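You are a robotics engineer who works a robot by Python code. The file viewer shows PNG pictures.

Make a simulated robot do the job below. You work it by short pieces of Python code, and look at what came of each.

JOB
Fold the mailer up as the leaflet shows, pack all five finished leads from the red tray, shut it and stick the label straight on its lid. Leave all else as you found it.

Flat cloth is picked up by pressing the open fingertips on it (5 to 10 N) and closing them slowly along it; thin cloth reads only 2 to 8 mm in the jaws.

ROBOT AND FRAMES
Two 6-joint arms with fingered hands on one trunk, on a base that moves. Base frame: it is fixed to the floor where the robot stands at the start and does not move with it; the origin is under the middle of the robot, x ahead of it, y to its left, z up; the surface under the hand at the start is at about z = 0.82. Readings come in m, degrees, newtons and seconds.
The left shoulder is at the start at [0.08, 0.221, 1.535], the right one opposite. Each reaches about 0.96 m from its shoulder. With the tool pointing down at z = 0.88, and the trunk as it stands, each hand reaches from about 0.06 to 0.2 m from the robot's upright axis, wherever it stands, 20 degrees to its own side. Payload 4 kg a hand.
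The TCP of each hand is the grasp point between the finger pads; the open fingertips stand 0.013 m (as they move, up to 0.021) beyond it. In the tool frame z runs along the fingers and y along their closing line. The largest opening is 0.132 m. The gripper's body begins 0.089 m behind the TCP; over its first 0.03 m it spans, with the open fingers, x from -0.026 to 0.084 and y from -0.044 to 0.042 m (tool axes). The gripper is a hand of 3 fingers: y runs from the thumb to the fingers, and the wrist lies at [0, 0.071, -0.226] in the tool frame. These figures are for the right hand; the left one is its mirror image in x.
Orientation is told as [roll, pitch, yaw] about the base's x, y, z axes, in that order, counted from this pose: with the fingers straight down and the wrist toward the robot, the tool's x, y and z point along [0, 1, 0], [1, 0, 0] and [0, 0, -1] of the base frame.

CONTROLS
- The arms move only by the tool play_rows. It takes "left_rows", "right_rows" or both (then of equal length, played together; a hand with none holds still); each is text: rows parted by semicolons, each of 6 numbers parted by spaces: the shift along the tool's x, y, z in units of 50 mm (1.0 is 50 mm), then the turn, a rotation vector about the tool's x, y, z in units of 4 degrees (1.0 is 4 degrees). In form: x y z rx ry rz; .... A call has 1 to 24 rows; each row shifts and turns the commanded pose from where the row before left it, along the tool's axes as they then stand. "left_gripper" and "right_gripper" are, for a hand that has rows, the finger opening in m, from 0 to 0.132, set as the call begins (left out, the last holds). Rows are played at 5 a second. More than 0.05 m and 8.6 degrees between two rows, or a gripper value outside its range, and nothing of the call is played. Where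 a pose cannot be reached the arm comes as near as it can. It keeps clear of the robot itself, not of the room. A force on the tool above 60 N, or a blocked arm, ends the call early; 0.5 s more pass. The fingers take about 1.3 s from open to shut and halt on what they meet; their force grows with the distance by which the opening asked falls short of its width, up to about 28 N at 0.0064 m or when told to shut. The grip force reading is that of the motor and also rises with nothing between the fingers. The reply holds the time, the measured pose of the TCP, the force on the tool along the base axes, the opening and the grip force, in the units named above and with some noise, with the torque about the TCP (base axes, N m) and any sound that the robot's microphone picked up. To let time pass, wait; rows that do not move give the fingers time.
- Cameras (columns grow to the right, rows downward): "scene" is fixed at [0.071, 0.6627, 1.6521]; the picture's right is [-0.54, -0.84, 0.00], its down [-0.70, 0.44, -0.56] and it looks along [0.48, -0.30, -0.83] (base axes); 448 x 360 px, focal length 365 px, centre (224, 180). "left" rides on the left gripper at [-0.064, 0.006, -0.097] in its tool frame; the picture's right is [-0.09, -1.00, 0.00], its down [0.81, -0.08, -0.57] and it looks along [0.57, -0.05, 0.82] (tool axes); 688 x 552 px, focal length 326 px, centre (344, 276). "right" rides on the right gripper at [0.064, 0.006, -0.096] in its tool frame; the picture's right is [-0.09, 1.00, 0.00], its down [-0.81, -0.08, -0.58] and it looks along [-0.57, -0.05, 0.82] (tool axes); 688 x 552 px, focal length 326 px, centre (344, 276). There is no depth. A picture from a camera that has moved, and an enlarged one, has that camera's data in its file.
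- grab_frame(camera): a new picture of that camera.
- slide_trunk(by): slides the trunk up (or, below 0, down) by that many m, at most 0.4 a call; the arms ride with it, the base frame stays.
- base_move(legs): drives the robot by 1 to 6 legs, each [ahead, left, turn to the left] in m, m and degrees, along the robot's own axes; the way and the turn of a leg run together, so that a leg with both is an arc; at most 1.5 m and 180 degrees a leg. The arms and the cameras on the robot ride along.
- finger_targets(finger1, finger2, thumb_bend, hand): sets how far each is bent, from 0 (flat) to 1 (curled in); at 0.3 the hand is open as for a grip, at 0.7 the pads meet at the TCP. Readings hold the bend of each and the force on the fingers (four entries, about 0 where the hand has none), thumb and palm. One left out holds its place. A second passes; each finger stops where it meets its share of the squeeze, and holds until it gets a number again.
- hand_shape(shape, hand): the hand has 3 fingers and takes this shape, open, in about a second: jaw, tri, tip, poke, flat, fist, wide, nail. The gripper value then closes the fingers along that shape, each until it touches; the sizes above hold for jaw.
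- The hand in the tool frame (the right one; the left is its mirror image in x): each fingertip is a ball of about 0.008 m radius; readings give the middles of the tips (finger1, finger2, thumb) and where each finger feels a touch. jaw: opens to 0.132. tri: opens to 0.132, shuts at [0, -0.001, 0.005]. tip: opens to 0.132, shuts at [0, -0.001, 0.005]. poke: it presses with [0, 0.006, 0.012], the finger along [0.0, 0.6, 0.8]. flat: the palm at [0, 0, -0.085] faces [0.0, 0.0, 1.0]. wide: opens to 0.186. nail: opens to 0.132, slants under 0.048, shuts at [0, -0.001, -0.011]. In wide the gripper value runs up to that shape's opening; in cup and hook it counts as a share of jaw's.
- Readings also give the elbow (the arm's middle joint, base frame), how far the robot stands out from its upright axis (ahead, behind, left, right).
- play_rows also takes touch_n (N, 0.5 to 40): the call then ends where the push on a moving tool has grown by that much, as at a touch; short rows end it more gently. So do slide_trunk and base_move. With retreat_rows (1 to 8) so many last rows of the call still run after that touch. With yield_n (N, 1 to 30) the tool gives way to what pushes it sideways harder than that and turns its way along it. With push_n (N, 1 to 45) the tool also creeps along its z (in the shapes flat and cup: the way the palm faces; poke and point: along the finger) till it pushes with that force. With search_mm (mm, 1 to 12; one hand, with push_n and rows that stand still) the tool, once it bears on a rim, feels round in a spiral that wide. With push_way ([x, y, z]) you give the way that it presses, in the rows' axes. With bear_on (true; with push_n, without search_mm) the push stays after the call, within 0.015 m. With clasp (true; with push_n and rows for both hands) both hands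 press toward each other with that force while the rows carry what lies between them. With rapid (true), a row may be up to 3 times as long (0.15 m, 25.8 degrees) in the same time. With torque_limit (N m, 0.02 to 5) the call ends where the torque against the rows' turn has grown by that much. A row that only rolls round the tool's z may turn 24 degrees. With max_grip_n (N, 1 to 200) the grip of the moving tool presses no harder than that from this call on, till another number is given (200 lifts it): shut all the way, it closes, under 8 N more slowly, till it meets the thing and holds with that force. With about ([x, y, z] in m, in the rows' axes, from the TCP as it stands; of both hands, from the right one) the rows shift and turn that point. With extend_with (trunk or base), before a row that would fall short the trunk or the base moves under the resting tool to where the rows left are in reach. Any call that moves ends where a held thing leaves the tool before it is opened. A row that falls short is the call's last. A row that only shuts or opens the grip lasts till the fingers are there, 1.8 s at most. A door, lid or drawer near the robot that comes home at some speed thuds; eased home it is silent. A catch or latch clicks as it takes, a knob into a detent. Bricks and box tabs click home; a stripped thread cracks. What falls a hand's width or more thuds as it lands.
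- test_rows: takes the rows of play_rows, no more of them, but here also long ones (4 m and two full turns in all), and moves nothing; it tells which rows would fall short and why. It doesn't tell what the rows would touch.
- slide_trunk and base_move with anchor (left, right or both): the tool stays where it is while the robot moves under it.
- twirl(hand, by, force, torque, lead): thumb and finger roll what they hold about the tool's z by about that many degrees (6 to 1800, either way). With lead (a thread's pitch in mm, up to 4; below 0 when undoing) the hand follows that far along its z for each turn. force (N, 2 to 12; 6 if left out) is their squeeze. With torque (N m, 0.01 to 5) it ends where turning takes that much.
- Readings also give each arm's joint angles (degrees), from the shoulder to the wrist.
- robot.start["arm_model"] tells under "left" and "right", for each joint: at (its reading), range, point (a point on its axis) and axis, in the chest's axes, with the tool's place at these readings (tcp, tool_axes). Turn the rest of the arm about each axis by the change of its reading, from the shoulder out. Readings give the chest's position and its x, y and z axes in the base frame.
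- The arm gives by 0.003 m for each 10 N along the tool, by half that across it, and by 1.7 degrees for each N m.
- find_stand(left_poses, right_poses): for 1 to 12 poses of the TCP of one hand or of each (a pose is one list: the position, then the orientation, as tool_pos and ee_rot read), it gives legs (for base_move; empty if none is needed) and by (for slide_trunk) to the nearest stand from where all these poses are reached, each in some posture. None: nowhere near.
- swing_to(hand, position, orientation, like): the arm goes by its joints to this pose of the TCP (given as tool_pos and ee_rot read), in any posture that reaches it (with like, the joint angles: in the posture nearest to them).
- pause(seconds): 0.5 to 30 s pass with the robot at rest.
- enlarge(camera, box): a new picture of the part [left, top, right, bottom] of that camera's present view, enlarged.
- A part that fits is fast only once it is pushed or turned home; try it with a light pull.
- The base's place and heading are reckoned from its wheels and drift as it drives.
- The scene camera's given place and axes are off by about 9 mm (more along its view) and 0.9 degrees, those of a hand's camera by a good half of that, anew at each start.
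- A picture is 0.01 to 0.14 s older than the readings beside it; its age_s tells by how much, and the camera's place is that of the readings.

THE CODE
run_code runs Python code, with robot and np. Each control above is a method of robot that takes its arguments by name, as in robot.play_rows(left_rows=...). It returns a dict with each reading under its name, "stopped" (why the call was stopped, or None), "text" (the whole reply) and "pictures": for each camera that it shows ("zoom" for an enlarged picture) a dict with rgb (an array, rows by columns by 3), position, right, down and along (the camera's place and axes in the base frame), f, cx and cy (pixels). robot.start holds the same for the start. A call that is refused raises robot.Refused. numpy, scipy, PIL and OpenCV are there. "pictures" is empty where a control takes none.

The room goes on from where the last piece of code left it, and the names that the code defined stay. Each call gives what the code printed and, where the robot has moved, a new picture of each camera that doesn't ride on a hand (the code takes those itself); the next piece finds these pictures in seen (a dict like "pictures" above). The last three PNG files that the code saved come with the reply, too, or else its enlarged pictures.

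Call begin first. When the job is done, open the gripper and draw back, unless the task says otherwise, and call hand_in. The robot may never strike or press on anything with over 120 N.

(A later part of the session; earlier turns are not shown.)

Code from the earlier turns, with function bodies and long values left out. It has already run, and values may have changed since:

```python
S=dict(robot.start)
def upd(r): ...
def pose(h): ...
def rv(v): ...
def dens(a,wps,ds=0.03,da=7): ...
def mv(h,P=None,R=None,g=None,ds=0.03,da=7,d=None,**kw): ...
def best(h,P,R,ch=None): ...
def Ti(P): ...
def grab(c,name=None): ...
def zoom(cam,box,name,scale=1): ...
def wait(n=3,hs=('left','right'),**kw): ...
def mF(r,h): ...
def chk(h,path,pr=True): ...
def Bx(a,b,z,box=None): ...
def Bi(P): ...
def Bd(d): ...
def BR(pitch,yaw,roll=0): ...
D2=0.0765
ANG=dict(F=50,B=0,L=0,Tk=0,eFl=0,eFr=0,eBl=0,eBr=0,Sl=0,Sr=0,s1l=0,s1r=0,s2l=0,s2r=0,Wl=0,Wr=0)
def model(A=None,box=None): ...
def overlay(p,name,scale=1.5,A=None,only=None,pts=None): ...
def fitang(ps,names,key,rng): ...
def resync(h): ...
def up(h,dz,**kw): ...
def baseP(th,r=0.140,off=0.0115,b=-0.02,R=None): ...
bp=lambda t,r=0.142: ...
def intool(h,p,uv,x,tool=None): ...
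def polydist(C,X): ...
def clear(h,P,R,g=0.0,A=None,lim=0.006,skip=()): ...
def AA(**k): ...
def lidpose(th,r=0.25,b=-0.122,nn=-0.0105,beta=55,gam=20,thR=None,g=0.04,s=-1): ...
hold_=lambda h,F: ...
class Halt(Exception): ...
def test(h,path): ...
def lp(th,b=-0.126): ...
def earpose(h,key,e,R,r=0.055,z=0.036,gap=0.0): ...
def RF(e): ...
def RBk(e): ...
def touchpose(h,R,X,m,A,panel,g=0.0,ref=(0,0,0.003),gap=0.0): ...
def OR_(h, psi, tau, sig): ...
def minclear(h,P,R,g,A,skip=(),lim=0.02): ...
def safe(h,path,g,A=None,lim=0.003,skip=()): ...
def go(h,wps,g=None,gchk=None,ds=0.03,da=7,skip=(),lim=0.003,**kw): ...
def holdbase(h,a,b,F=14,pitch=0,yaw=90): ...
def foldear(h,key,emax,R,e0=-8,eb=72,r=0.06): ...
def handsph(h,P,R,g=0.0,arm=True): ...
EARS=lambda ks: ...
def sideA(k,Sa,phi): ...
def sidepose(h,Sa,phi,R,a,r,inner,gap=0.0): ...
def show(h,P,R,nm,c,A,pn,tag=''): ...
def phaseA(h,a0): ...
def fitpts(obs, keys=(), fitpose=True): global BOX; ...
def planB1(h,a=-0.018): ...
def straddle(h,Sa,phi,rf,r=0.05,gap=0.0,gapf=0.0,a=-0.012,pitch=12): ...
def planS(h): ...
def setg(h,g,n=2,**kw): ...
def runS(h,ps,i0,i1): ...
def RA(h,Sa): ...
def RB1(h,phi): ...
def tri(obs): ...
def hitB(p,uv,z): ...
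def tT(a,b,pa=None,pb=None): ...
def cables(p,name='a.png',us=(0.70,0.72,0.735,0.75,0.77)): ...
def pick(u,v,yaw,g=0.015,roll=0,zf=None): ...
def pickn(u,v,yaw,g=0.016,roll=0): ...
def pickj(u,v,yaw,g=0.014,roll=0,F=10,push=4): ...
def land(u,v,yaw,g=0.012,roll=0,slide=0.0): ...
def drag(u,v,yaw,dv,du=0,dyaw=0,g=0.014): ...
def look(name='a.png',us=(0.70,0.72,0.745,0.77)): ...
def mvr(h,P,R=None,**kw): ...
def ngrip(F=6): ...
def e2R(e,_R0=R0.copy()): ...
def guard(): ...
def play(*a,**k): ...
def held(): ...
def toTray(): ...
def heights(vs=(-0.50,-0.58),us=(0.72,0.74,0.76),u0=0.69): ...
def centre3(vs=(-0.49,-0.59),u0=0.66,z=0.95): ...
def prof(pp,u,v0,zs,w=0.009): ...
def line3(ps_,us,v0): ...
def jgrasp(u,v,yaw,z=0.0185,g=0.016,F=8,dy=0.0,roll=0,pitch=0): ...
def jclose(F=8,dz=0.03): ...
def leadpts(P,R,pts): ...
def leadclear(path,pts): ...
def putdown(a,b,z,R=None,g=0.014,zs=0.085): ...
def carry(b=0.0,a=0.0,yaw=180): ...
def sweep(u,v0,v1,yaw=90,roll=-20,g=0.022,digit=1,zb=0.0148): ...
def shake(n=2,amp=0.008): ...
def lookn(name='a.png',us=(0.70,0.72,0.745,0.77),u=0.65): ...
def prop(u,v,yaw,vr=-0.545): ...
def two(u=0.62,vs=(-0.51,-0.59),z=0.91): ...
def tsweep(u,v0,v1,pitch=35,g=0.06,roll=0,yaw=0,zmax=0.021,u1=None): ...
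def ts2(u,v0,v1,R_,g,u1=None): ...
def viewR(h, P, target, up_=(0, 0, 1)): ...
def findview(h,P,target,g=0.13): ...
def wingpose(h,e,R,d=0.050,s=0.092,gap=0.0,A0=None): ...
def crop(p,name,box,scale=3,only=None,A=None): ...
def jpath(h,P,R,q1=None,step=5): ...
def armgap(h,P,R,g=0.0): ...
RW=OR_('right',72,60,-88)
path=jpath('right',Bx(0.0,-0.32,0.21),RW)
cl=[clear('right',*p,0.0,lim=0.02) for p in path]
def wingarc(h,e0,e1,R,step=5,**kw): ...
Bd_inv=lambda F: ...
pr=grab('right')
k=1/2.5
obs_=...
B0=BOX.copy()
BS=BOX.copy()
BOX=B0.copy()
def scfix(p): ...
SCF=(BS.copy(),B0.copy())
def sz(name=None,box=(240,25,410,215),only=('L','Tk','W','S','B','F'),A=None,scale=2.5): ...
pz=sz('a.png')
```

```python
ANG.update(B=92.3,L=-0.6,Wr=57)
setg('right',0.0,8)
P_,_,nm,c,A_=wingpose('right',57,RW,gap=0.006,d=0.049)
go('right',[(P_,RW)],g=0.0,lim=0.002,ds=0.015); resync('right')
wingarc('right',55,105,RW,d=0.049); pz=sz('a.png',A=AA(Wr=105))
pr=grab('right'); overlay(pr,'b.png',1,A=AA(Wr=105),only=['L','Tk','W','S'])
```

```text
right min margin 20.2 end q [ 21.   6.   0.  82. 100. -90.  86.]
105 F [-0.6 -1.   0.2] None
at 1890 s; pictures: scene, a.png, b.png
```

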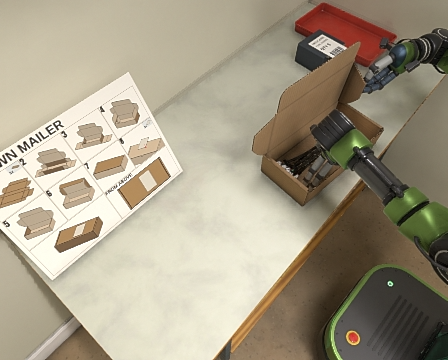

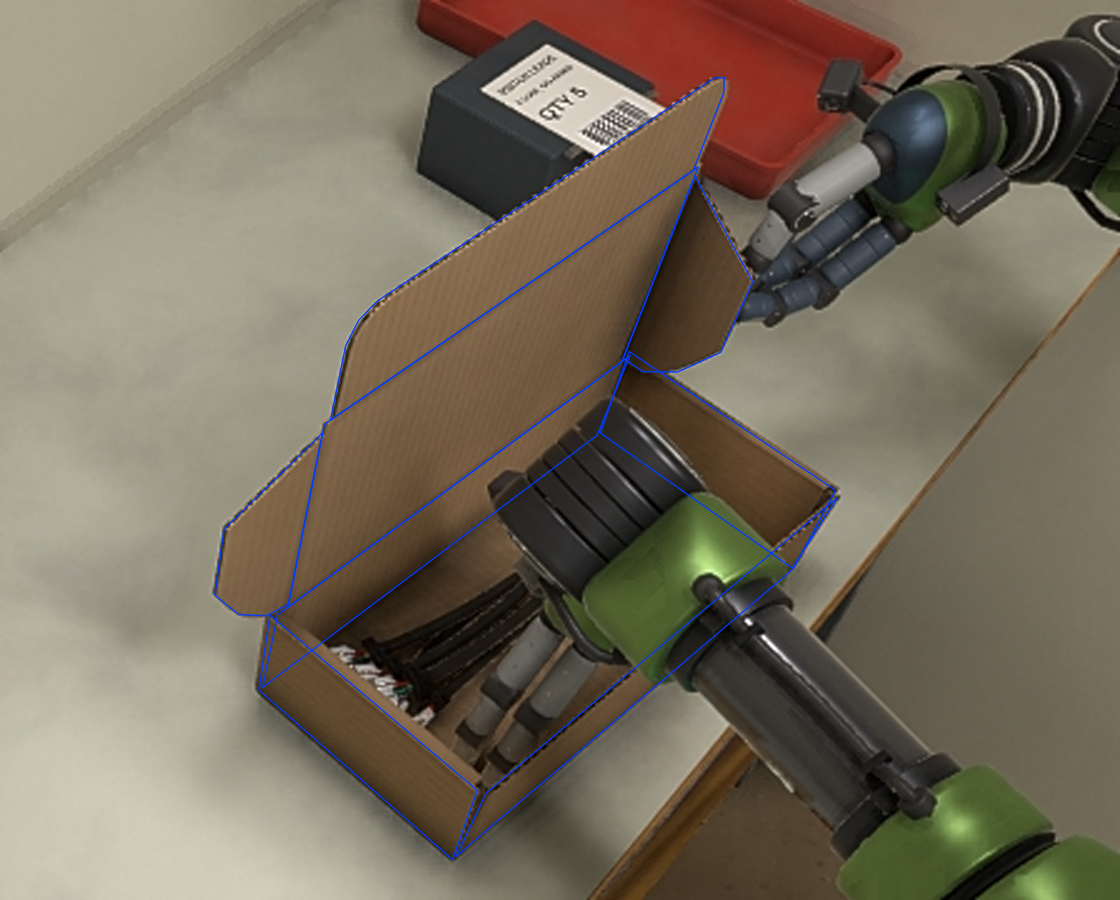

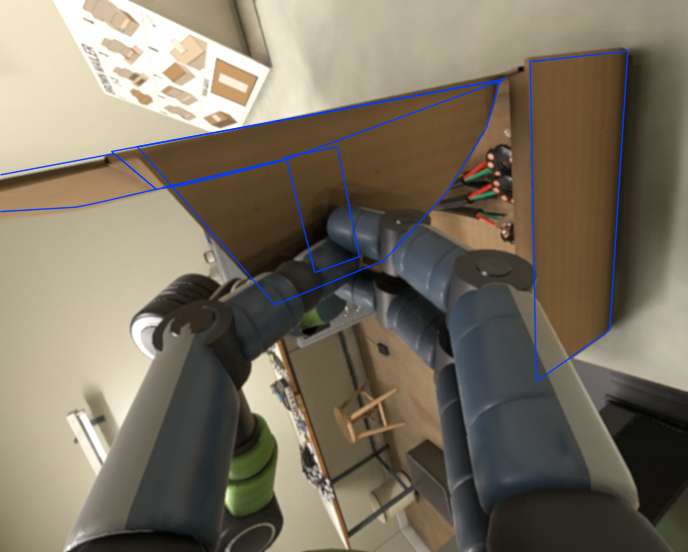

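```python
wingarc('right',105,120,RW,step=3,d=0.048); pz=sz('a.png',A=AA(Wr=120))
wingarc('right',120,70,RW,step=10,d=0.048); mv('right',d=Bd([0,-0.03,0]))
pz=sz('b.png',A=AA(Wr=83),box=(300,25,400,125))
```

```text
right min margin 25.2 end q [ 20.   6.   0.  82. 100. -88.  86.]
120 F [-0.9 -2.4  0. ] None
right min margin 21.2 end q [ 25.   9.   0.  78. 100. -94.  86.]
70 F [ 0.  -0.  -0.2] None
at 1902 s; pictures: scene, a.png, b.png
```

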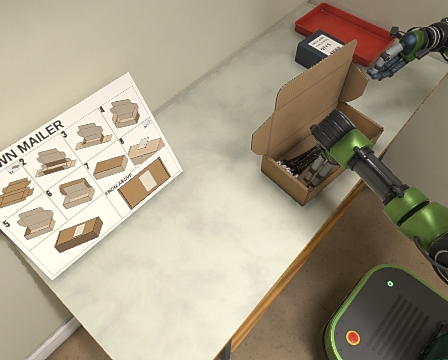

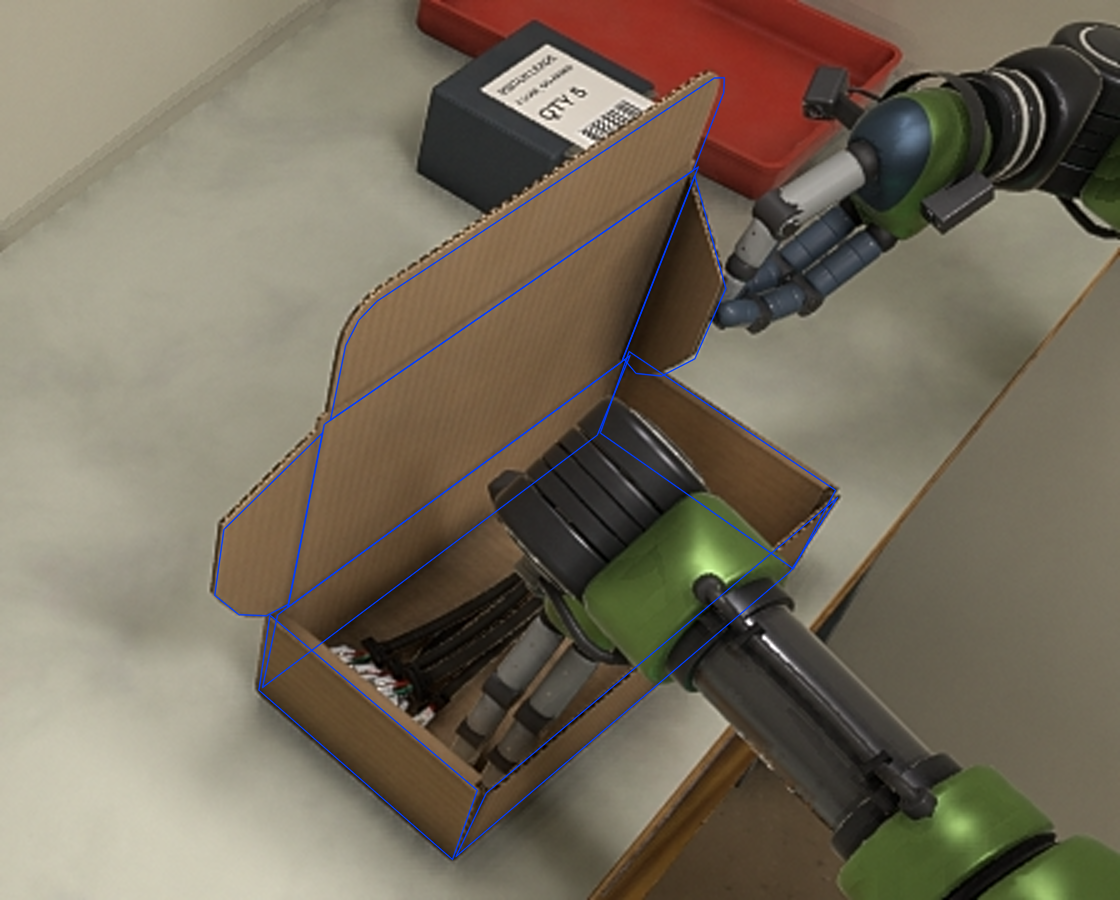

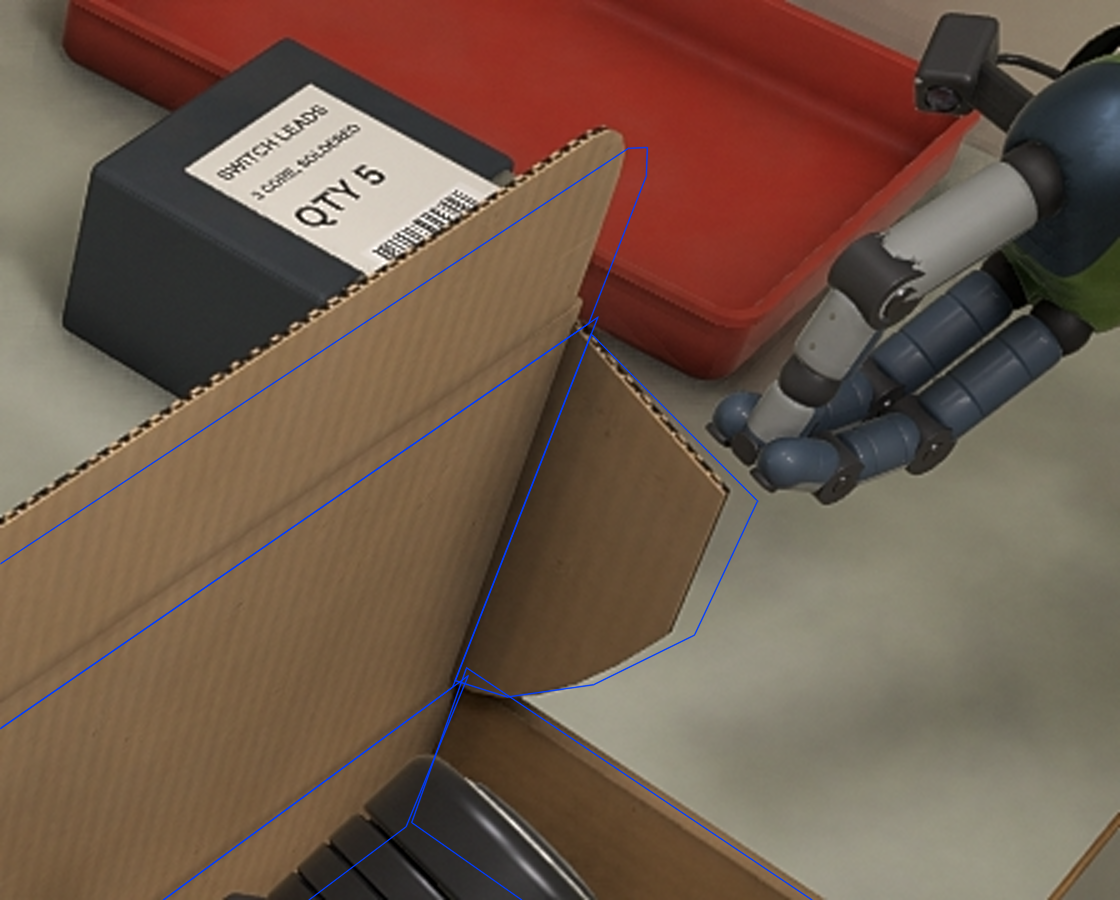

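```python
k=1/2.5
fitpts([(pz,'L',3,(581*k,300*k)),(pz,'Wr',4,(727*k,491*k)),(pz,'Wr',5,(578*k,322*k)),(pz,'Wr',3,(672*k,630*k))],keys=('B','Wr'),fitpose=False)
# left hand out, right hand round to the holding posture
up('left',0.03); go('left',[(Bx(-0.05,0.035,0.15),BR(3,90)),(Bx(-0.08,0.30,0.22),BR(10,80))],g=0.132,lim=0.001)
go('right',[(Bx(-0.02,-0.30,0.20),RW)])
path=jpath('right',Bx(-0.07,-0.22,0.19),BR(5,-90)); m_=chk('right',path); cl=[clear('right',*p,0.13,lim=0.01) for p in path]; print(any(cl),[np.round(Bi(p[0]),2).tolist() for p in path[::3]])
RWl=OR_('left',72,60,-88)
path2=jpath('left',Bx(0.0,0.32,0.21),RWl); print(chk('left',path2),any(clear('left',*p,0.0,lim=0.02) for p in path2),[np.round(Bi(p[0]),2).tolist() for p in path2[::3]])
```

```text
[90.397 88.613] [-1.4  1.8  1.3  1.3 -2.6 -0.1  0.4  0.8]
Traceback (most recent call last):
  File "code189", line 4, in <module>
    up('left',0.03); go('left',[(Bx(-0.05,0.035,0.15),BR(3,90)),(Bx(-0.08,0.30,0.22),BR(10,80))],g=0.132,lim=0.001)
                     ~~^^^^^^^^^^^^^^^^^^^^^^^^^^^^^^^^^^^^^^^^^^^^^^^^^^^^^^^^^^^^^^^^^^^^^^^^^^^^^^^^^^^^^^^^^^^^
  File "code57", line 6, in go
    path=dens(CMD[h],wps,ds,da); safe(h,path,gchk if gchk is not None else (g if g is not None else S[h+'_finger_gap']),skip=skip,lim=lim)
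                                 ~~~~^^^^^^^^^^^^^^^^^^^^^^^^^^^^^^^^^^^^^^^^^^^^^^^^^^^^^^^^^^^^^^^^^^^^^^^^^^^^^^^^^^^^^^^^^^^^^^^^^^^^^
  File "code57", line 4, in safe
    if m<2 or bad: raise Halt('unsafe %s margin %.1f %s'%(h,m,bad[:5]))
                   ^^^^^^^^^^^^^^^^^^^^^^^^^^^^^^^^^^^^^^^^^^^^^^^^^^^^
Halt: unsafe left margin -15.4 []
at 1907 s; pictures: scene
```

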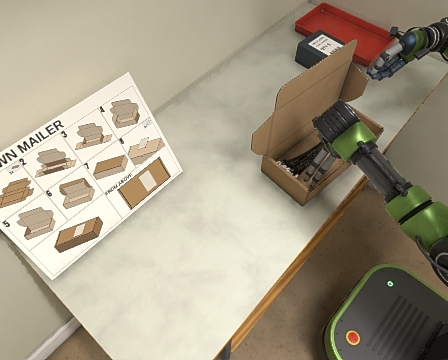

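```python
RWl=OR_('left',72,60,-88)
go('left',[(Bx(-0.05,0.04,0.14),BR(3,90))],g=0.132,lim=0.001)
go('left',[(Bx(-0.06,0.10,0.18),OR_('left',60,25,-70)),(Bx(-0.05,0.22,0.21),OR_('left',66,45,-85)),(Bx(0.0,0.30,0.20),RWl)],g=0.0,gchk=0.1)
go('right',[(Bx(-0.03,-0.28,0.20),RW),(Bx(-0.06,-0.20,0.20),OR_('right',66,45,-85)),(Bx(-0.06,-0.08,0.18),OR_('right',60,25,-70)),(Bx(-0.047,-0.035,0.13),BR(3,-90))],g=0.132)
holdbase('right',-0.046,-0.030,F=20,pitch=3)
pz=sz('a.png')
```

```text
STOPPED stopped in row 8 (right hand): the force on the tool changed by as much as was asked; the commanded pose now lies on the row's line, as far along as the tool got False
  right T [ 0.4322 -0.05    0.8343] F [-4.2  1.2 19.4] gap 0.1313 gf 0.1 q [-16, 6, 0, 85, 37, -76, 106]
at 1926 s; pictures: scene, a.png
```

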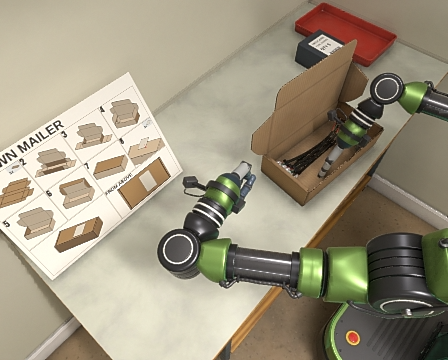

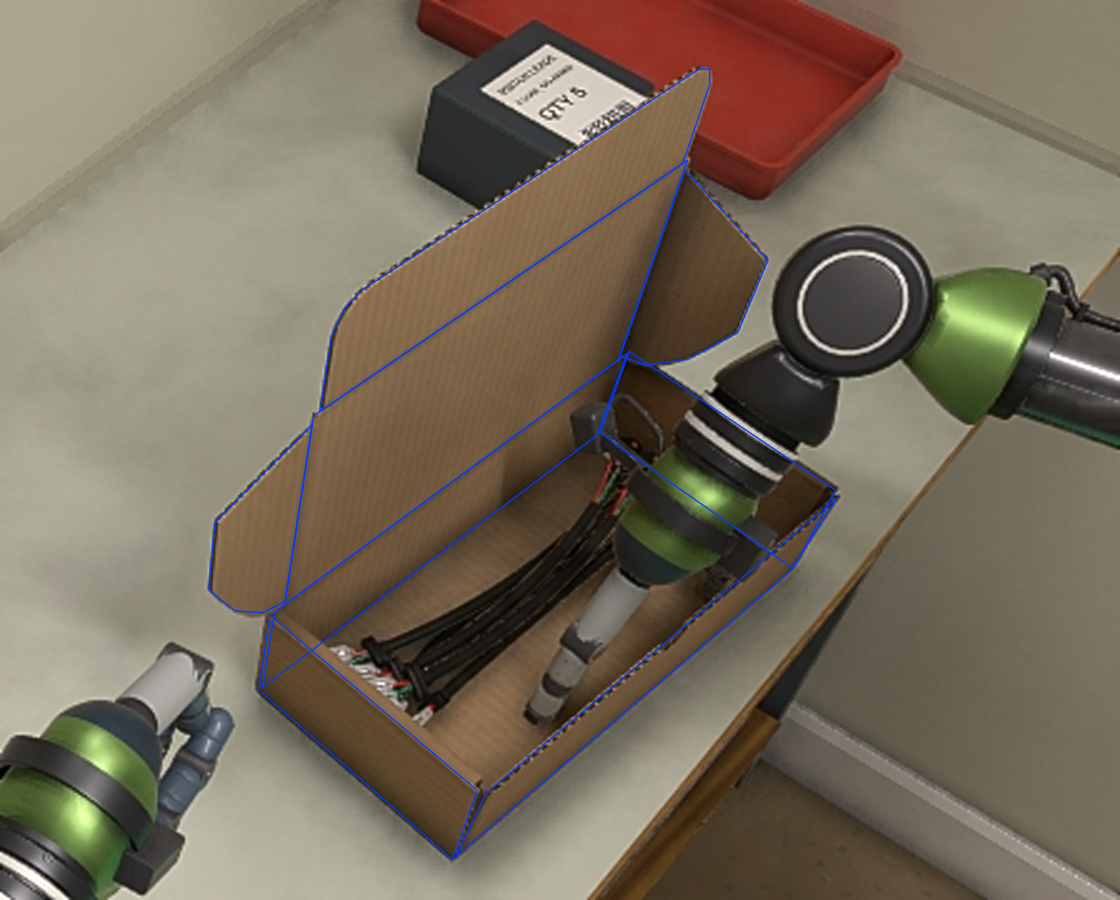

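```python
P_,_,nm,c,A_=wingpose('left',0,RWl,gap=0.008); print(Bi(P_),nm,c)
C,rad,nn=handsph('left',P_,RWl,0.0); Ct=np.array([Ti(c_) for c_ in C]); i_=np.argmax(Ct[:,0]+rad); print(nn[i_],Ct[i_],rad[i_])
go('left',[(Bx(Bi(P_)[0],0.27,0.18),RWl),(P_,RWl)],g=0.0,max_grip_n=200); wait(2,('left',)); resync('left')
wingarc('left',0,45,RWl); 
wingarc('left',45,90,RWl); pz=sz('a.png',A=AA(Wl=90))
mv('left',d=Bd([0.004,0.05,0]),ds=0.006); mv('left',d=Bd([-0.02,0.06,0.0]),ds=0.02)
pz=sz('b.png',A=AA(Wl=57))
```

```text
[0.112  0.1988 0.1679] fmid [0.0951 0.214  0.1587]
cam [0.6482 0.2763 1.0421] 0.019
Traceback (most recent call last):
  File "code191", line 3, in <module>
    go('left',[(Bx(Bi(P_)[0],0.27,0.18),RWl),(P_,RWl)],g=0.0,max_grip_n=200); wait(2,('left',)); resync('left')
    ~~^^^^^^^^^^^^^^^^^^^^^^^^^^^^^^^^^^^^^^^^^^^^^^^^^^^^^^^^^^^^^^^^^^^^^^
  File "code57", line 6, in go
    path=dens(CMD[h],wps,ds,da); safe(h,path,gchk if gchk is not None else (g if g is not None else S[h+'_finger_gap']),skip=skip,lim=lim)
                                 ~~~~^^^^^^^^^^^^^^^^^^^^^^^^^^^^^^^^^^^^^^^^^^^^^^^^^^^^^^^^^^^^^^^^^^^^^^^^^^^^^^^^^^^^^^^^^^^^^^^^^^^^^
  File "code57", line 4, in safe
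    if m<2 or bad: raise Halt('unsafe %s margin %.1f %s'%(h,m,bad[:5]))
                   ^^^^^^^^^^^^^^^^^^^^^^^^^^^^^^^^^^^^^^^^^^^^^^^^^^^^
Halt: unsafe left margin -99.0 []
at 1926 s; pictures: none, as the robot has not moved
```

```python
for psi,tau,sig in [(72,60,-88),(66,60,-88),(60,60,-88),(66,55,-80),(60,62,-75),(55,60,-80)]:
    R_=OR_('left',psi,tau,sig); o=[]
    for e in (0,30,60,90,115):
        P_,_,nm,c,A_=wingpose('left',e,R_); o.append((round(best('left',P_,R_)[1]),nm))
    P_,_,nm,c,A_=wingpose('left',0,R_,gap=0.008); q_=best('left',P_+Bd([0,0.035,0]),R_)
    print(psi,tau,sig,o,None if q_[0] is None else np.round(q_[0]))
```

```text
72 60 -88 [(15, 'fmid'), (15, 'ftip'), (15, 'ftip'), (18, 'ftip'), (20, 'ftip')] None
66 60 -88 [(22, 'fmid'), (21, 'ftip'), (21, 'ftip'), (24, 'ftip'), (26, 'ttip')] [ 21.  39.   0.  31.  98. -97.  69.]
60 60 -88 [(29, 'fmid'), (27, 'ftip'), (27, 'ftip'), (30, 'ftip'), (33, 'ttip')] [ 21.  32.   0.  44. 100. -90.  74.]
66 55 -80 [(19, 'fmid'), (17, 'ftip'), (18, 'ftip'), (20, 'ftip'), (23, 'ttip')] [ 21.  38.   0.  37.  92. -99.  67.]
60 62 -75 [(19, 'fmid'), (18, 'ftip'), (18, 'ftip'), (21, 'ftip'), (24, 'ttip')] [ 21.  36.   0.  35.  98. -99.  59.]
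55 60 -80 [(29, 'fmid'), (27, 'ftip'), (27, 'ftip'), (30, 'ftip'), (33, 'ttip')] [ 21.  29.   0.  49. 100. -90.  69.]
at 1926 s; pictures: none, as the robot has not moved
```

```python
RWl=OR_('left',64,60,-88)
P_,_,nm,c,A_=wingpose('left',0,RWl,gap=0.007); print(Bi(P_),nm,c)
go('left',[(Bx(0.07,0.26,0.18),RWl),(P_+Bd([0,0.035,0]),RWl),(P_,RWl)],g=0.0,max_grip_n=200,ds=0.02); wait(2,('left',)); resync('left')
wingarc('left',0,45,RWl); 
wingarc('left',45,90,RWl); pz=sz('a.png',A=AA(Wl=90))
mv('left',d=Bd([0.004,0.05,0]),ds=0.006); mv('left',d=Bd([-0.02,0.06,0.0]),ds=0.02)
pz=sz('b.png',A=AA(Wl=57))
```

```text
[0.1152 0.1986 0.1679] fmid [0.0929 0.2186 0.1596]
left min margin 22.8 end q [ 21.  19.   0.  64. 100. -92.  82.]
45 F [ 2.2  0.2 -1. ] None
left min margin 22.8 end q [ 18.  12.   0.  75. 100. -89.  85.]
90 F [1.  1.7 0.4] None
at 1942 s; pictures: scene, a.png, b.png
```

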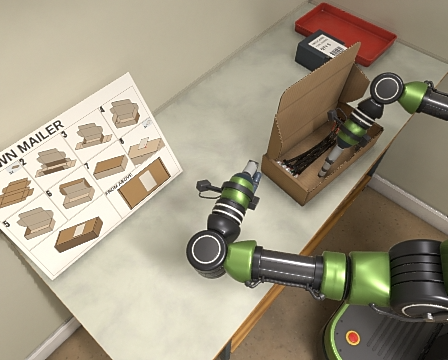

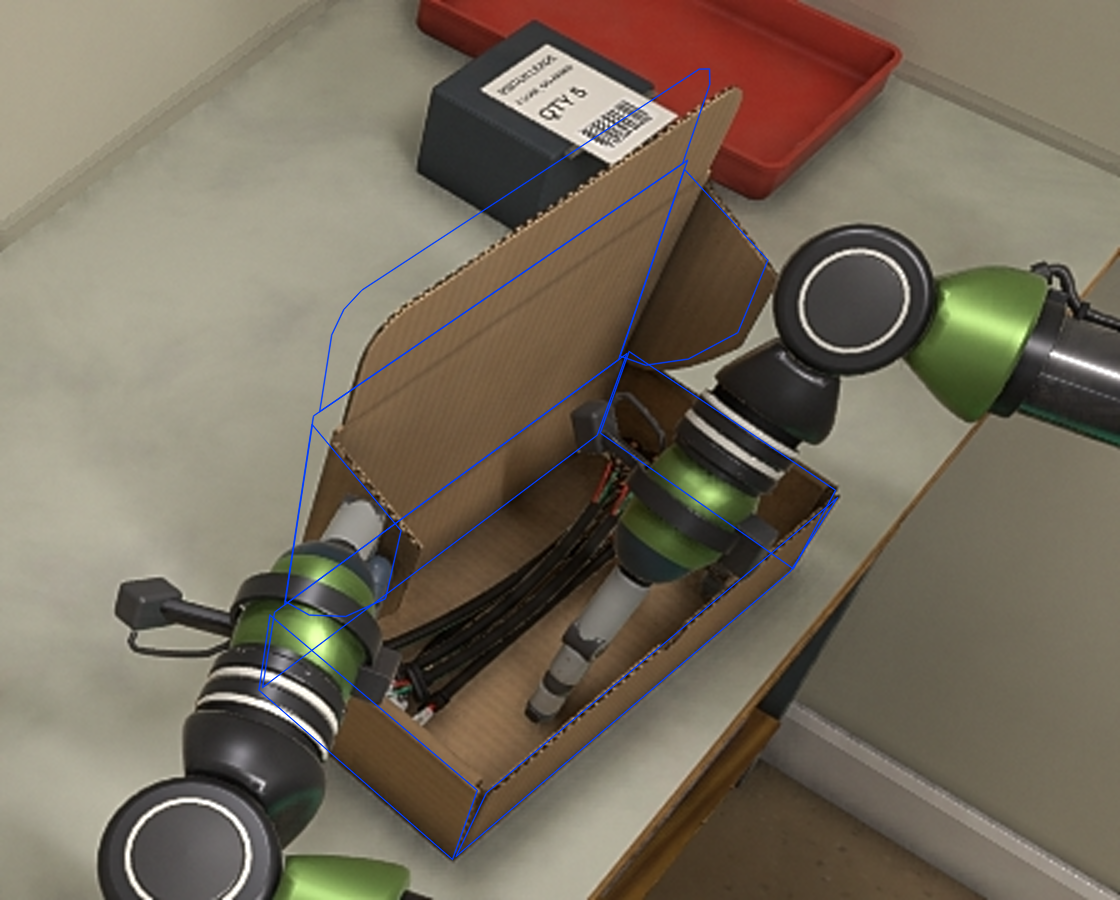

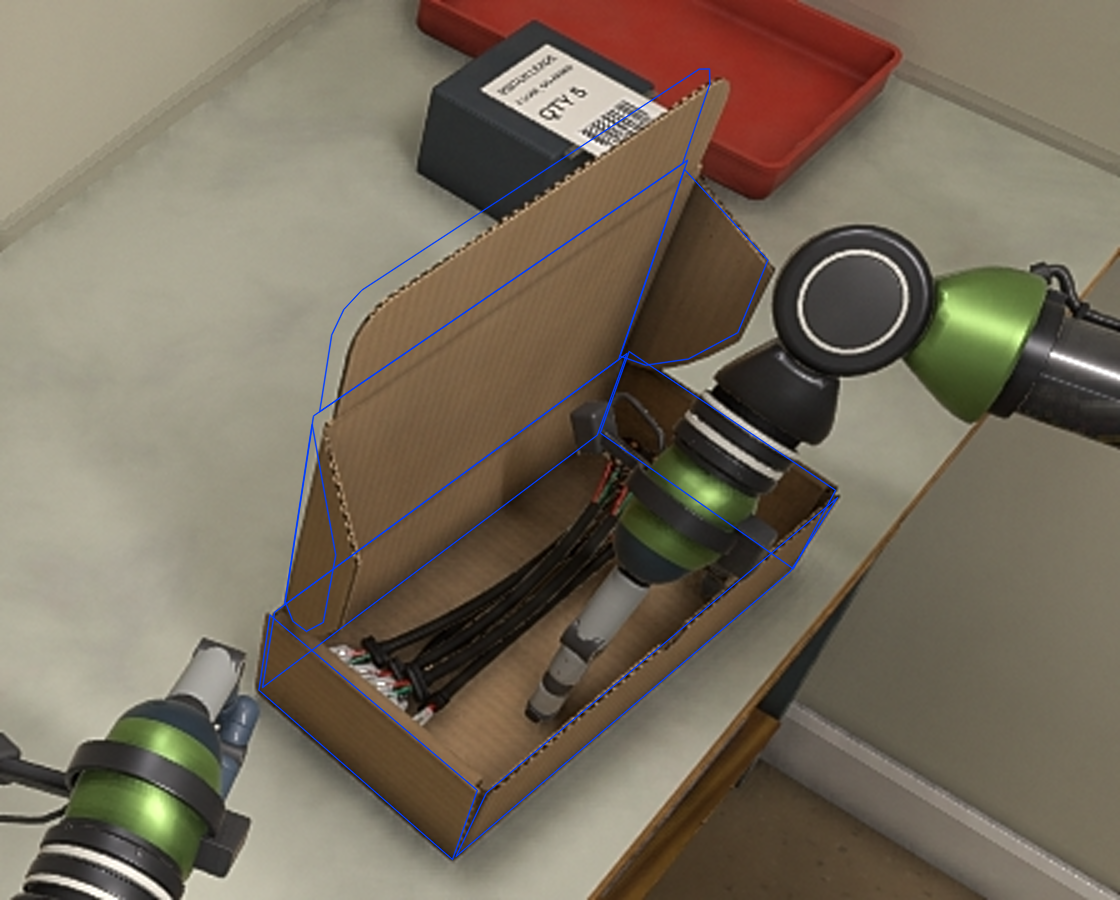

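```python
k=1/2.5
fitpts([(pz,'L',2,(327*k,424*k)),(pz,'Wl',4,(358*k,560*k)),(pz,'Wr',4,(774*k,269*k)),(pz,'L',3,(700*k,168*k))],keys=('B','Wl','Wr'),fitpose=False)
P_,_,nm,c,A_=wingpose('left',ANG['Wl'],RWl,gap=0.006,d=0.049)
go('left',[(P_,RWl)],g=0.0,lim=0.002,ds=0.015); resync('left')
wingarc('left',60,105,RWl,d=0.049); wingarc('left',105,115,RWl,step=2.5,d=0.048); pz=sz('a.png',A=AA(Wl=115))
wingarc('left',115,75,RWl,step=10,d=0.048); mv('left',d=Bd([0,0.09,0]))
pz=sz('b.png',A=AA(Wl=84))
```

```text
[92.277  63.2217 89.6059] [-1.1  0.1  0.2  1.2  0.3  0.4 -0.7 -0.4]
left min margin 23.1 end q [ 17.  10.   0.  77. 100. -88.  85.]
105 F [-0.3  0.8  0.7] None
left min margin 27.3 end q [ 15.  10.   0.  77. 100. -87.  84.]
115 F [0.  1.2 0.1] None
left min margin 24.1 end q [ 20.  13.   0.  72. 100. -91.  84.]
75 F [ 0.1  0.  -0.1] None
at 1959 s; pictures: scene, a.png, b.png
```

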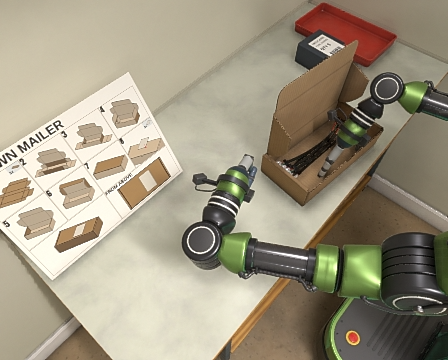

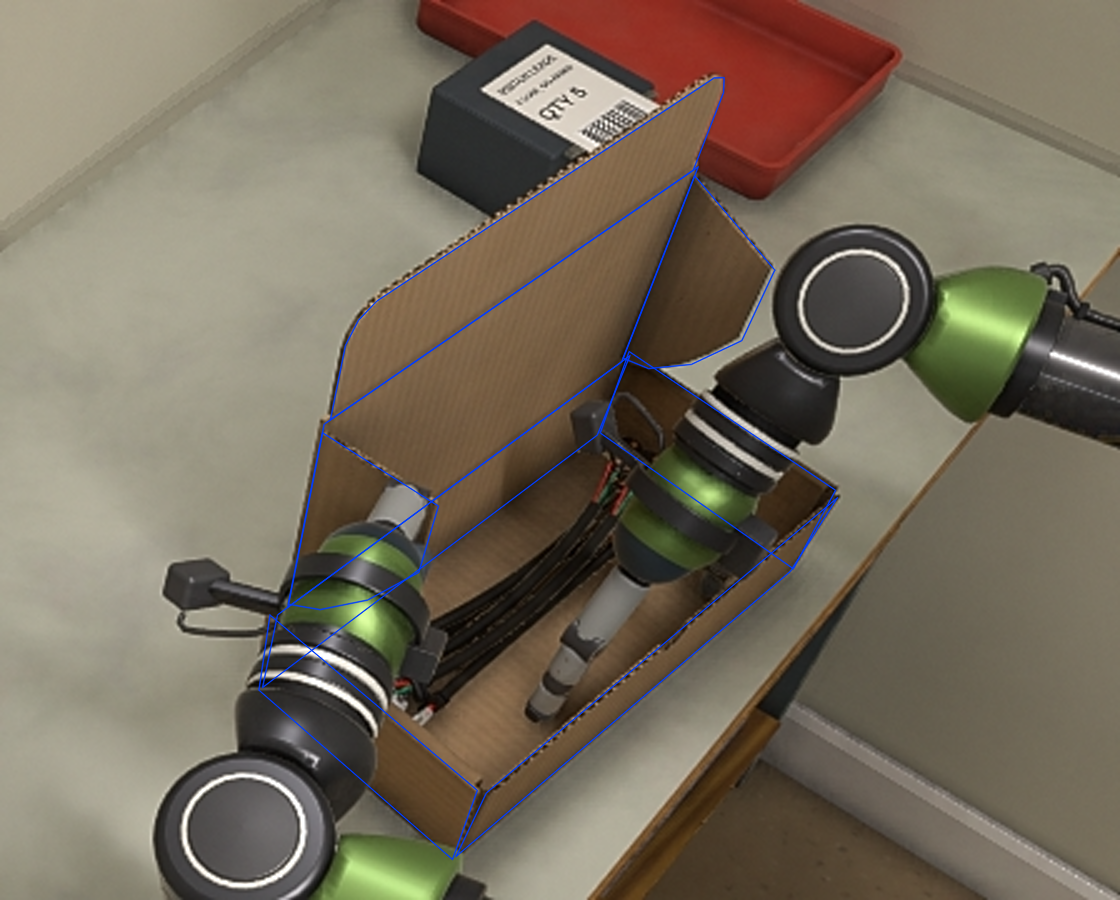

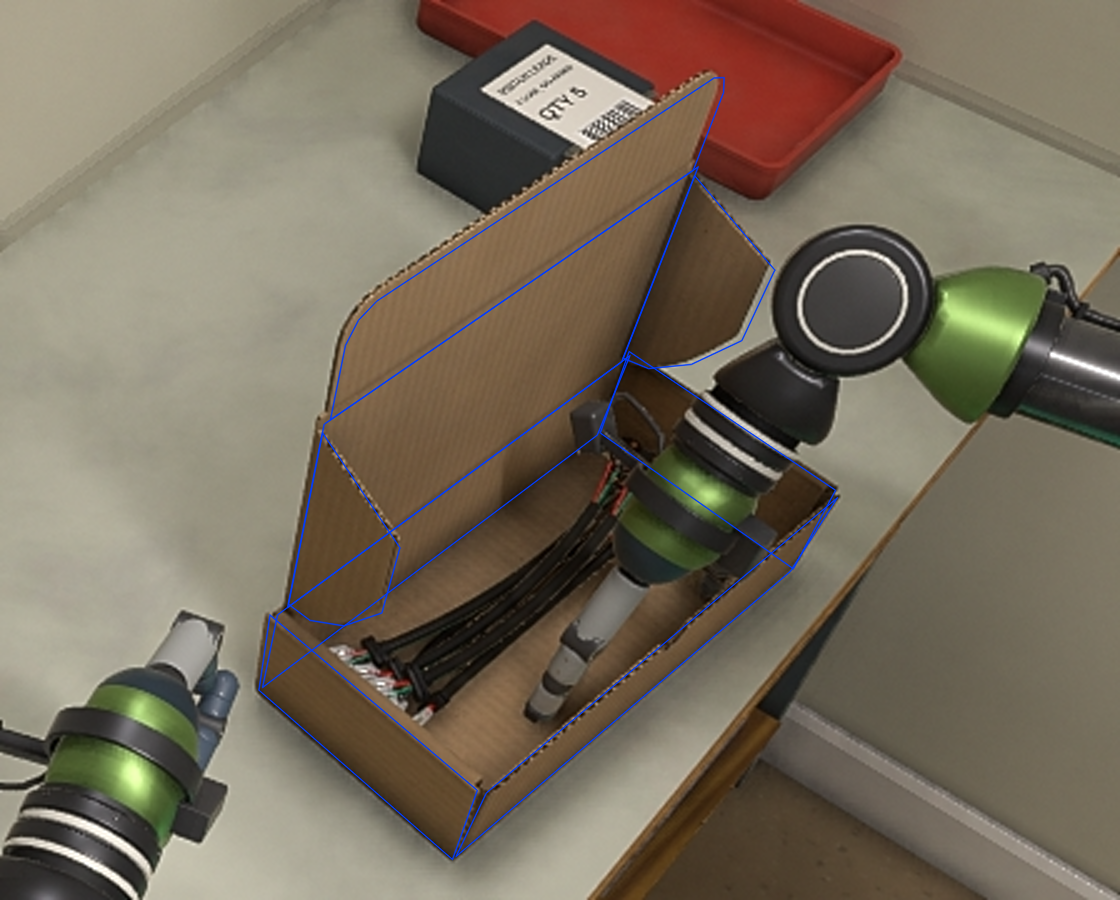

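```python
k=1/2.5
fitpts([(pz,'L',2,(322*k,417*k)),(pz,'Wl',4,(398*k,534*k)),(pz,'Wr',4,(768*k,263*k)),(pz,'L',3,(690*k,162*k))],keys=('B','Wl','Wr'),fitpose=False)
for bnd in (0.0,0.15,0.3,0.4,0.5,0.6,0.7,0.8,0.9,1.0):
    r=robot.finger_targets(finger1=bnd,finger2=bnd,thumb_bend=0.3 if bnd>0.55 else bnd,hand='left'); upd(r)
    print(bnd,S['left_fingertips'],[ (k_,v_) for k_,v_ in r.items() if 'left' in k_ and 'bend' in k_])
    if bnd in (0.7,1.0): grab('left','a.png' if bnd==0.7 else 'b.png')
zoom('scene',[170,130,290,230],'c.png',1)
```

```text
[90.889  87.5607 89.8861] [-2.3  0.4  0.6  0.9  0.2  0.3  0.1 -0. ]
0.0 [[-0.012, 0.0791, 0.0021], [0.0128, 0.0795, 0.0014], [0.0, -0.0983, -0.0114]] [('left_bend', [0.26, 0.25, 0.13])]
0.15 [[-0.0128, 0.0891, -0.0028], [0.0122, 0.0892, -0.0021], [0.0006, -0.0915, -0.0038]] [('left_bend', [0.15, 0.15, 0.04])]
0.3 [[-0.0117, 0.0738, 0.0049], [0.0116, 0.0739, 0.006], [0.0, -0.0754, 0.0046]] [('left_bend', [0.3, 0.3, 0.3])]
0.4 [[-0.0116, 0.0583, 0.0051], [0.0121, 0.0583, 0.005], [0.0003, -0.0576, 0.0036]] [('left_bend', [0.4, 0.39, 0.4])]
0.5 [[-0.0123, 0.0425, 0.006], [0.0123, 0.0401, 0.0061], [-0.0002, -0.0418, 0.0039]] [('left_bend', [0.49, 0.5, 0.5])]
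0.6 [[-0.012, 0.0253, 0.0053], [0.0121, 0.025, 0.0049], [-0.0005, -0.0752, 0.0044]] [('left_bend', [0.6, 0.6, 0.3])]
0.7 [[-0.0124, 0.0089, 0.0046], [0.0121, 0.0079, 0.0058], [-0.0005, -0.0752, 0.0044]] [('left_bend', [0.7, 0.7, 0.3])]
0.8 [[-0.0124, -0.008, -0.0079], [0.0123, -0.0082, -0.0087], [-0.0005, -0.0752, 0.0044]] [('left_bend', [0.8, 0.8, 0.3])]
0.9 [[-0.0125, -0.018, -0.0244], [0.012, -0.0184, -0.0252], [-0.0005, -0.0752, 0.0044]] [('left_bend', [0.89, 0.9, 0.3])]
1.0 [[-0.0119, -0.0216, -0.0428], [0.0121, -0.0228, -0.0437], [-0.0005, -0.0752, 0.0044]] [('left_bend', [0.99, 1.0, 0.3])]
at 1972 s; pictures: scene, a.png, b.png, c.png
```

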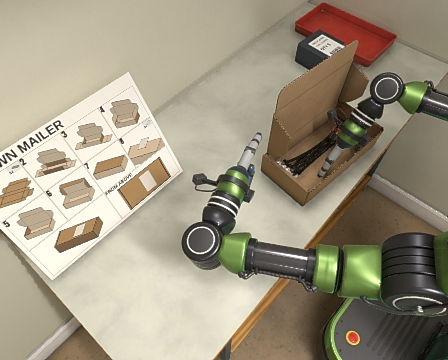

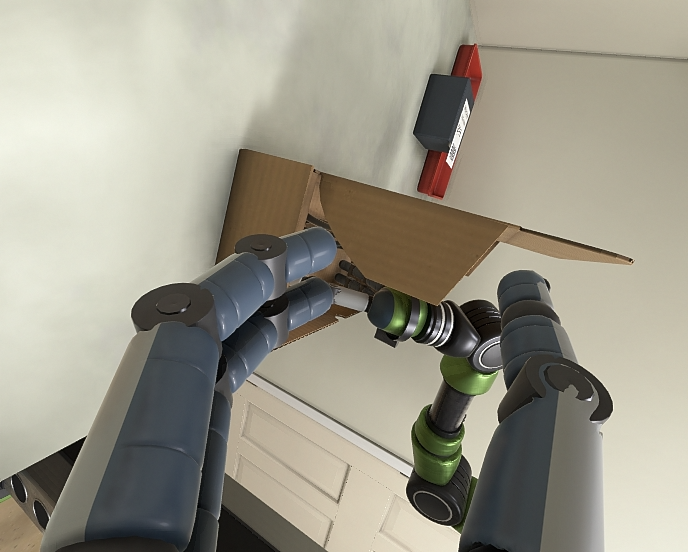

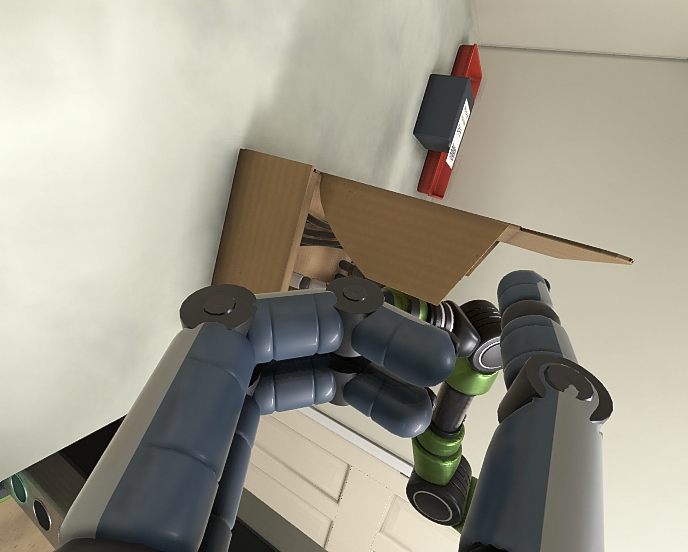

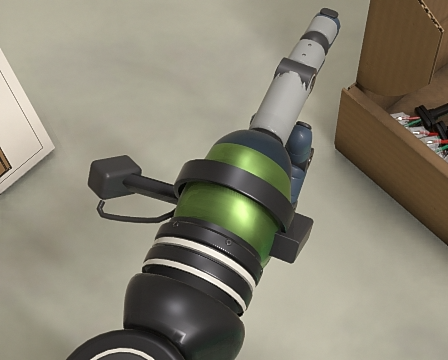

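```python
BN=np.array([0.3,0.4,0.5,0.6,0.7,0.8,0.9,1.0])
TIP=np.array([(0.074,0.005),(0.058,0.005),(0.041,0.0055),(0.025,0.005),(0.0084,0.005),(-0.008,-0.0083),(-0.018,-0.0248),(-0.022,-0.0433)])
def fingerlinks(b):
    tip=np.array([np.interp(b,BN,TIP[:,i]) for i in (0,1)])
    if b<=0.7:
        k=tip[0]/0.074; pip=np.array([.0295+.0255*k,-.042-.008*k*k]); dip=np.array([.016+.052*k,-.0123-.006*k])
    else:
        pip=np.array([np.interp(b,[.7,1],[.032,.029]),-.042]); dip=np.array([np.interp(b,[.7,.8,.9,1],[.0219,.011,.003,-.003]),np.interp(b,[.7,.8,.9,1],[-.013,-.018,-.025,-.034])])
    o=[]
    for n,A_,B_,ra,rb in (('prox',np.array([.027,-.097]),pip,.012,.012),('mid',pip,dip,.011,.01),('tip',dip,tip,.009,.0085)):
        for t in np.linspace(0,1,6): o.append((n+'%.1f'%t,A_*(1-t)+B_*t,ra*(1-t)+rb*t))
    return o
THUMB=np.array([-0.0752,0.0044])
def k2d(p,b,st=0.028):
    # coordinates (a,z) from the tuck crease, lid upright; returns flap angle and contact
    pr_=np.radians(p); yv=np.array([np.cos(pr_),np.sin(pr_)]); zv=np.array([np.sin(pr_),-np.cos(pr_)])
    tcp=np.array([-0.012,-st])-THUMB[0]*yv-THUMB[1]*zv
    L_=fingerlinks(b); C=np.array([tcp+c[0]*yv+c[1]*zv for n,c,r in L_]); rad=np.array([r for n,c,r in L_])+0.0015
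    for th in np.arange(115,-30,-0.5):
        e=np.array([-np.sin(np.radians(th)),np.cos(np.radians(th))]); s=np.clip(C@e,0,0.067); d=np.linalg.norm(C-s[:,None]*e,axis=1)-rad
        if d.min()<0:
            i=d.argmin(); nrm=(s[i]*e-C[i]); nrm/=np.linalg.norm(nrm); lever=s[i]*(e[0]*nrm[1]-e[1]*nrm[0]); return th,L_[i][0],round(s[i],3),round(lever,3),tcp
    return None,None,None,None,tcp
for st in (0.022,0.032):
  for p_ in (55,65,75,85,95):
    print(st,p_,[(b,)+k2d(p_,b,st)[:4] for b in (0.5,0.6,0.7,0.8,0.9,1.0)])
for p_ in (55,65,75,85,95):
    tcp=k2d(p_,0.7)[4]; P_=Bx(0.0765+tcp[0],0.085,0.223+tcp[1]); R_=BR(p_,0); q_,m_=best('left',P_,R_); print(p_,None if q_ is None else np.round(q_),round(m_),armgap('left',P_,R_,0.132))
```

```text
0.022 55 [(0.5, None, None, None, None), (0.6, None, None, None, None), (0.7, np.float64(-15.0), 'mid0.8', np.float64(0.067), np.float64(0.036)), (0.8, np.float64(-5.0), 'mid0.8', np.float64(0.067), np.float64(0.066)), (0.9, np.float64(18.0), 'tip1.0', np.float64(0.041), np.float64(0.041)), (1.0, np.float64(33.5), 'tip1.0', np.float64(0.052), np.float64(0.052))]
0.022 65 [(0.5, None, None, None, None), (0.6, np.float64(-20.0), 'tip1.0', np.float64(0.067), np.float64(0.038)), (0.7, np.float64(-3.5), 'mid1.0', np.float64(0.067), np.float64(0.052)), (0.8, np.float64(7.5), 'mid0.8', np.float64(0.067), np.float64(0.064)), (0.9, np.float64(31.5), 'tip1.0', np.float64(0.043), np.float64(0.043)), (1.0, np.float64(45.0), 'tip1.0', np.float64(0.056), np.float64(0.056))]
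0.022 75 [(0.5, None, None, None, None), (0.6, np.float64(-8.0), 'tip1.0', np.float64(0.067), np.float64(0.027)), (0.7, np.float64(8.0), 'mid1.0', np.float64(0.067), np.float64(0.041)), (0.8, np.float64(20.5), 'tip1.0', np.float64(0.046), np.float64(0.046)), (0.9, np.float64(43.5), 'tip1.0', np.float64(0.047), np.float64(0.047)), (1.0, np.float64(56.0), 'tip1.0', np.float64(0.06), np.float64(0.06))]
0.022 85 [(0.5, None, None, None, None), (0.6, None, None, None, None), (0.7, np.float64(18.5), 'tip0.4', np.float64(0.067), np.float64(0.061)), (0.8, np.float64(33.5), 'tip1.0', np.float64(0.049), np.float64(0.049)), (0.9, np.float64(54.5), 'tip1.0', np.float64(0.051), np.float64(0.051)), (1.0, np.float64(66.0), 'tip1.0', np.float64(0.064), np.float64(0.064))]
0.022 95 [(0.5, None, None, None, None), (0.6, None, None, None, None), (0.7, np.float64(29.0), 'tip0.6', np.float64(0.067), np.float64(0.062)), (0.8, np.float64(45.5), 'tip1.0', np.float64(0.052), np.float64(0.052)), (0.9, np.float64(65.0), 'tip1.0', np.float64(0.055), np.float64(0.055)), (1.0, np.float64(75.0), 'tip1.0', np.float64(0.067), np.float64(0.066))]
0.032 55 [(0.5, None, None, None, None), (0.6, np.float64(-21.0), 'mid0.8', np.float64(0.067), np.float64(0.018)), (0.7, np.float64(-7.5), 'mid0.4', np.float64(0.067), np.float64(0.052)), (0.8, np.float64(-2.5), 'mid0.4', np.float64(0.067), np.float64(0.065)), (0.9, np.float64(23.5), 'tip1.0', np.float64(0.03), np.float64(0.03)), (1.0, np.float64(40.5), 'tip1.0', np.float64(0.043), np.float64(0.043))]
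0.032 65 [(0.5, None, None, None, None), (0.6, np.float64(-8.0), 'mid1.0', np.float64(0.067), np.float64(0.039)), (0.7, np.float64(5.5), 'mid0.4', np.float64(0.067), np.float64(0.042)), (0.8, np.float64(11.5), 'mid0.4', np.float64(0.067), np.float64(0.061)), (0.9, np.float64(40.0), 'tip1.0', np.float64(0.034), np.float64(0.034)), (1.0, np.float64(53.5), 'tip1.0', np.float64(0.048), np.float64(0.048))]
0.032 75 [(0.5, None, None, None, None), (0.6, np.float64(4.0), 'mid1.0', np.float64(0.067), np.float64(0.021)), (0.7, np.float64(18.0), 'mid0.6', np.float64(0.067), np.float64(0.054)), (0.8, np.float64(26.5), 'tip1.0', np.float64(0.035), np.float64(0.035)), (0.9, np.float64(54.0), 'tip1.0', np.float64(0.039), np.float64(0.039)), (1.0, np.float64(64.5), 'tip1.0', np.float64(0.054), np.float64(0.054))]
0.032 85 [(0.5, None, None, None, None), (0.6, np.float64(15.5), 'tip0.4', np.float64(0.067), np.float64(0.043)), (0.7, np.float64(28.5), 'mid0.8', np.float64(0.067), np.float64(0.056)), (0.8, np.float64(41.5), 'tip1.0', np.float64(0.039), np.float64(0.039)), (0.9, np.float64(65.0), 'tip1.0', np.float64(0.044), np.float64(0.044)), (1.0, np.float64(74.5), 'tip1.0', np.float64(0.06), np.float64(0.06))]
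0.032 95 [(0.5, None, None, None, None), (0.6, np.float64(25.5), 'tip0.8', np.float64(0.067), np.float64(0.054)), (0.7, np.float64(38.5), 'mid1.0', np.float64(0.067), np.float64(0.057)), (0.8, np.float64(54.5), 'tip1.0', np.float64(0.044), np.float64(0.044)), (0.9, np.float64(75.0), 'tip1.0', np.float64(0.05), np.float64(0.05)), (1.0, np.float64(83.5), 'tip1.0', np.float64(0.066), np.float64(0.066))]
55 [ -18.   18.    0.  104.   -4. -108.   12.] 7 (np.float64(0.087), 'cam', 'flange')
65 [-20.  11.   0. 110.  -6. -97.  12.] 18 (np.float64(0.073), 'cam', 'flange')
75 [-21.   4.   0. 114.  -9. -84.  14.] 31 (np.float64(0.06), 'cam', 'flange')
85 [-22.  -2.   0. 115. -13. -70.  17.] 32 (np.float64(0.048), 'cam', 'flange')
95 [-24.  -7.   0. 113. -19. -54.  22.] 34 (np.float64(0.037), 'cam', 'flange')
at 1972 s; pictures: none, as the robot has not moved
```

```python
setg('left',0.132,7)
def lidA(s):  # a of the lid's mid-plane at distance s above the L crease, and z
    M=model()['_L']; X=M@np.array([D2+.073+s,0,0.0015,1]); return X[0],X[2]
def kpose(p,st,b=0.085,da=0.0):
    aL,zL=lidA(0.1485-st); R=BR(p,0)
    return Bx(aL-0.012+da,b,zL)-R@np.array([0,THUMB[0],THUMB[1]]),R
P_,R_=kpose(65,0.034,da=-0.075)
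path=jpath('left',P_+Bd([0,0.17,0.02]),R_); print(chk('left',path),[c for c in (clear('left',*p,0.132,lim=0.01) for p in path) if c][:3],[np.round(Bi(p[0]),2).tolist() for p in path[::4]])
path2=dens(path[-1],[(P_,R_),kpose(65,0.034,da=-0.01)]); print(chk('left',path+path2),[c for c in (clear('left',*p,0.132,lim=0.006) for p in path2) if c][:3],min(armgap('left',*p,0.132) for p in path+path2))
```

```text
left min margin 12.6 end q [   6.    0.    0.  126.    5. -102.   -9.]
12.596297111836563 [] [[0.03, 0.27, 0.16], [0.03, 0.26, 0.15], [0.04, 0.25, 0.14], [0.04, 0.26, 0.14], [0.05, 0.26, 0.15], [0.05, 0.26, 0.16], [0.05, 0.26, 0.19], [0.04, 0.26, 0.21], [0.03, 0.26, 0.24], [0.02, 0.26, 0.27]]
left min margin 12.6 end q [-20.   9.   0. 112.  -6. -97.  13.]
12.596297111836563 [] (np.float64(0.061), 'cam', 'flange')
at 1974 s; pictures: scene
```

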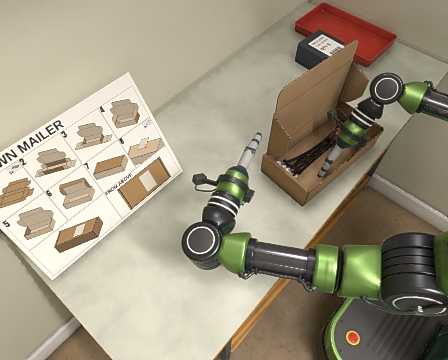

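```python
play(L=path); play(L=path2); resync('left')
mv('left',*kpose(65,0.034,da=0.0),ds=0.003); r=wait(3,('left',)); print(Bi(pose('left')[0]),mF(r,'left'),S['left_finger forces'],S['left_fingertips'])
r=robot.finger_targets(finger1=0.55,finger2=0.55,thumb_bend=0.3,hand='left'); upd(r); print(S['left_fingertips'],S['left_finger forces'])
pl=grab('left'); overlay(pl,'b.png',1,only=['L','Tk','W']); pz=sz('a.png')
```

```text
[0.0902 0.0871 0.2578] [-0.01 -0.08  0.09] [0.1, 0.0, 0.0, 0.0, 0.0, 0.1] [[-0.012, 0.074, 0.0049], [0.0123, 0.0745, 0.0055], [-0.0005, -0.0752, 0.0044]]
[[-0.0122, 0.0366, 0.007], [0.0118, 0.0371, 0.007], [-0.0005, -0.0752, 0.0044]] [0.0, 0.0, 0.0, 0.0, 0.0, 0.1]
at 1990 s; pictures: scene, b.png, a.png
```

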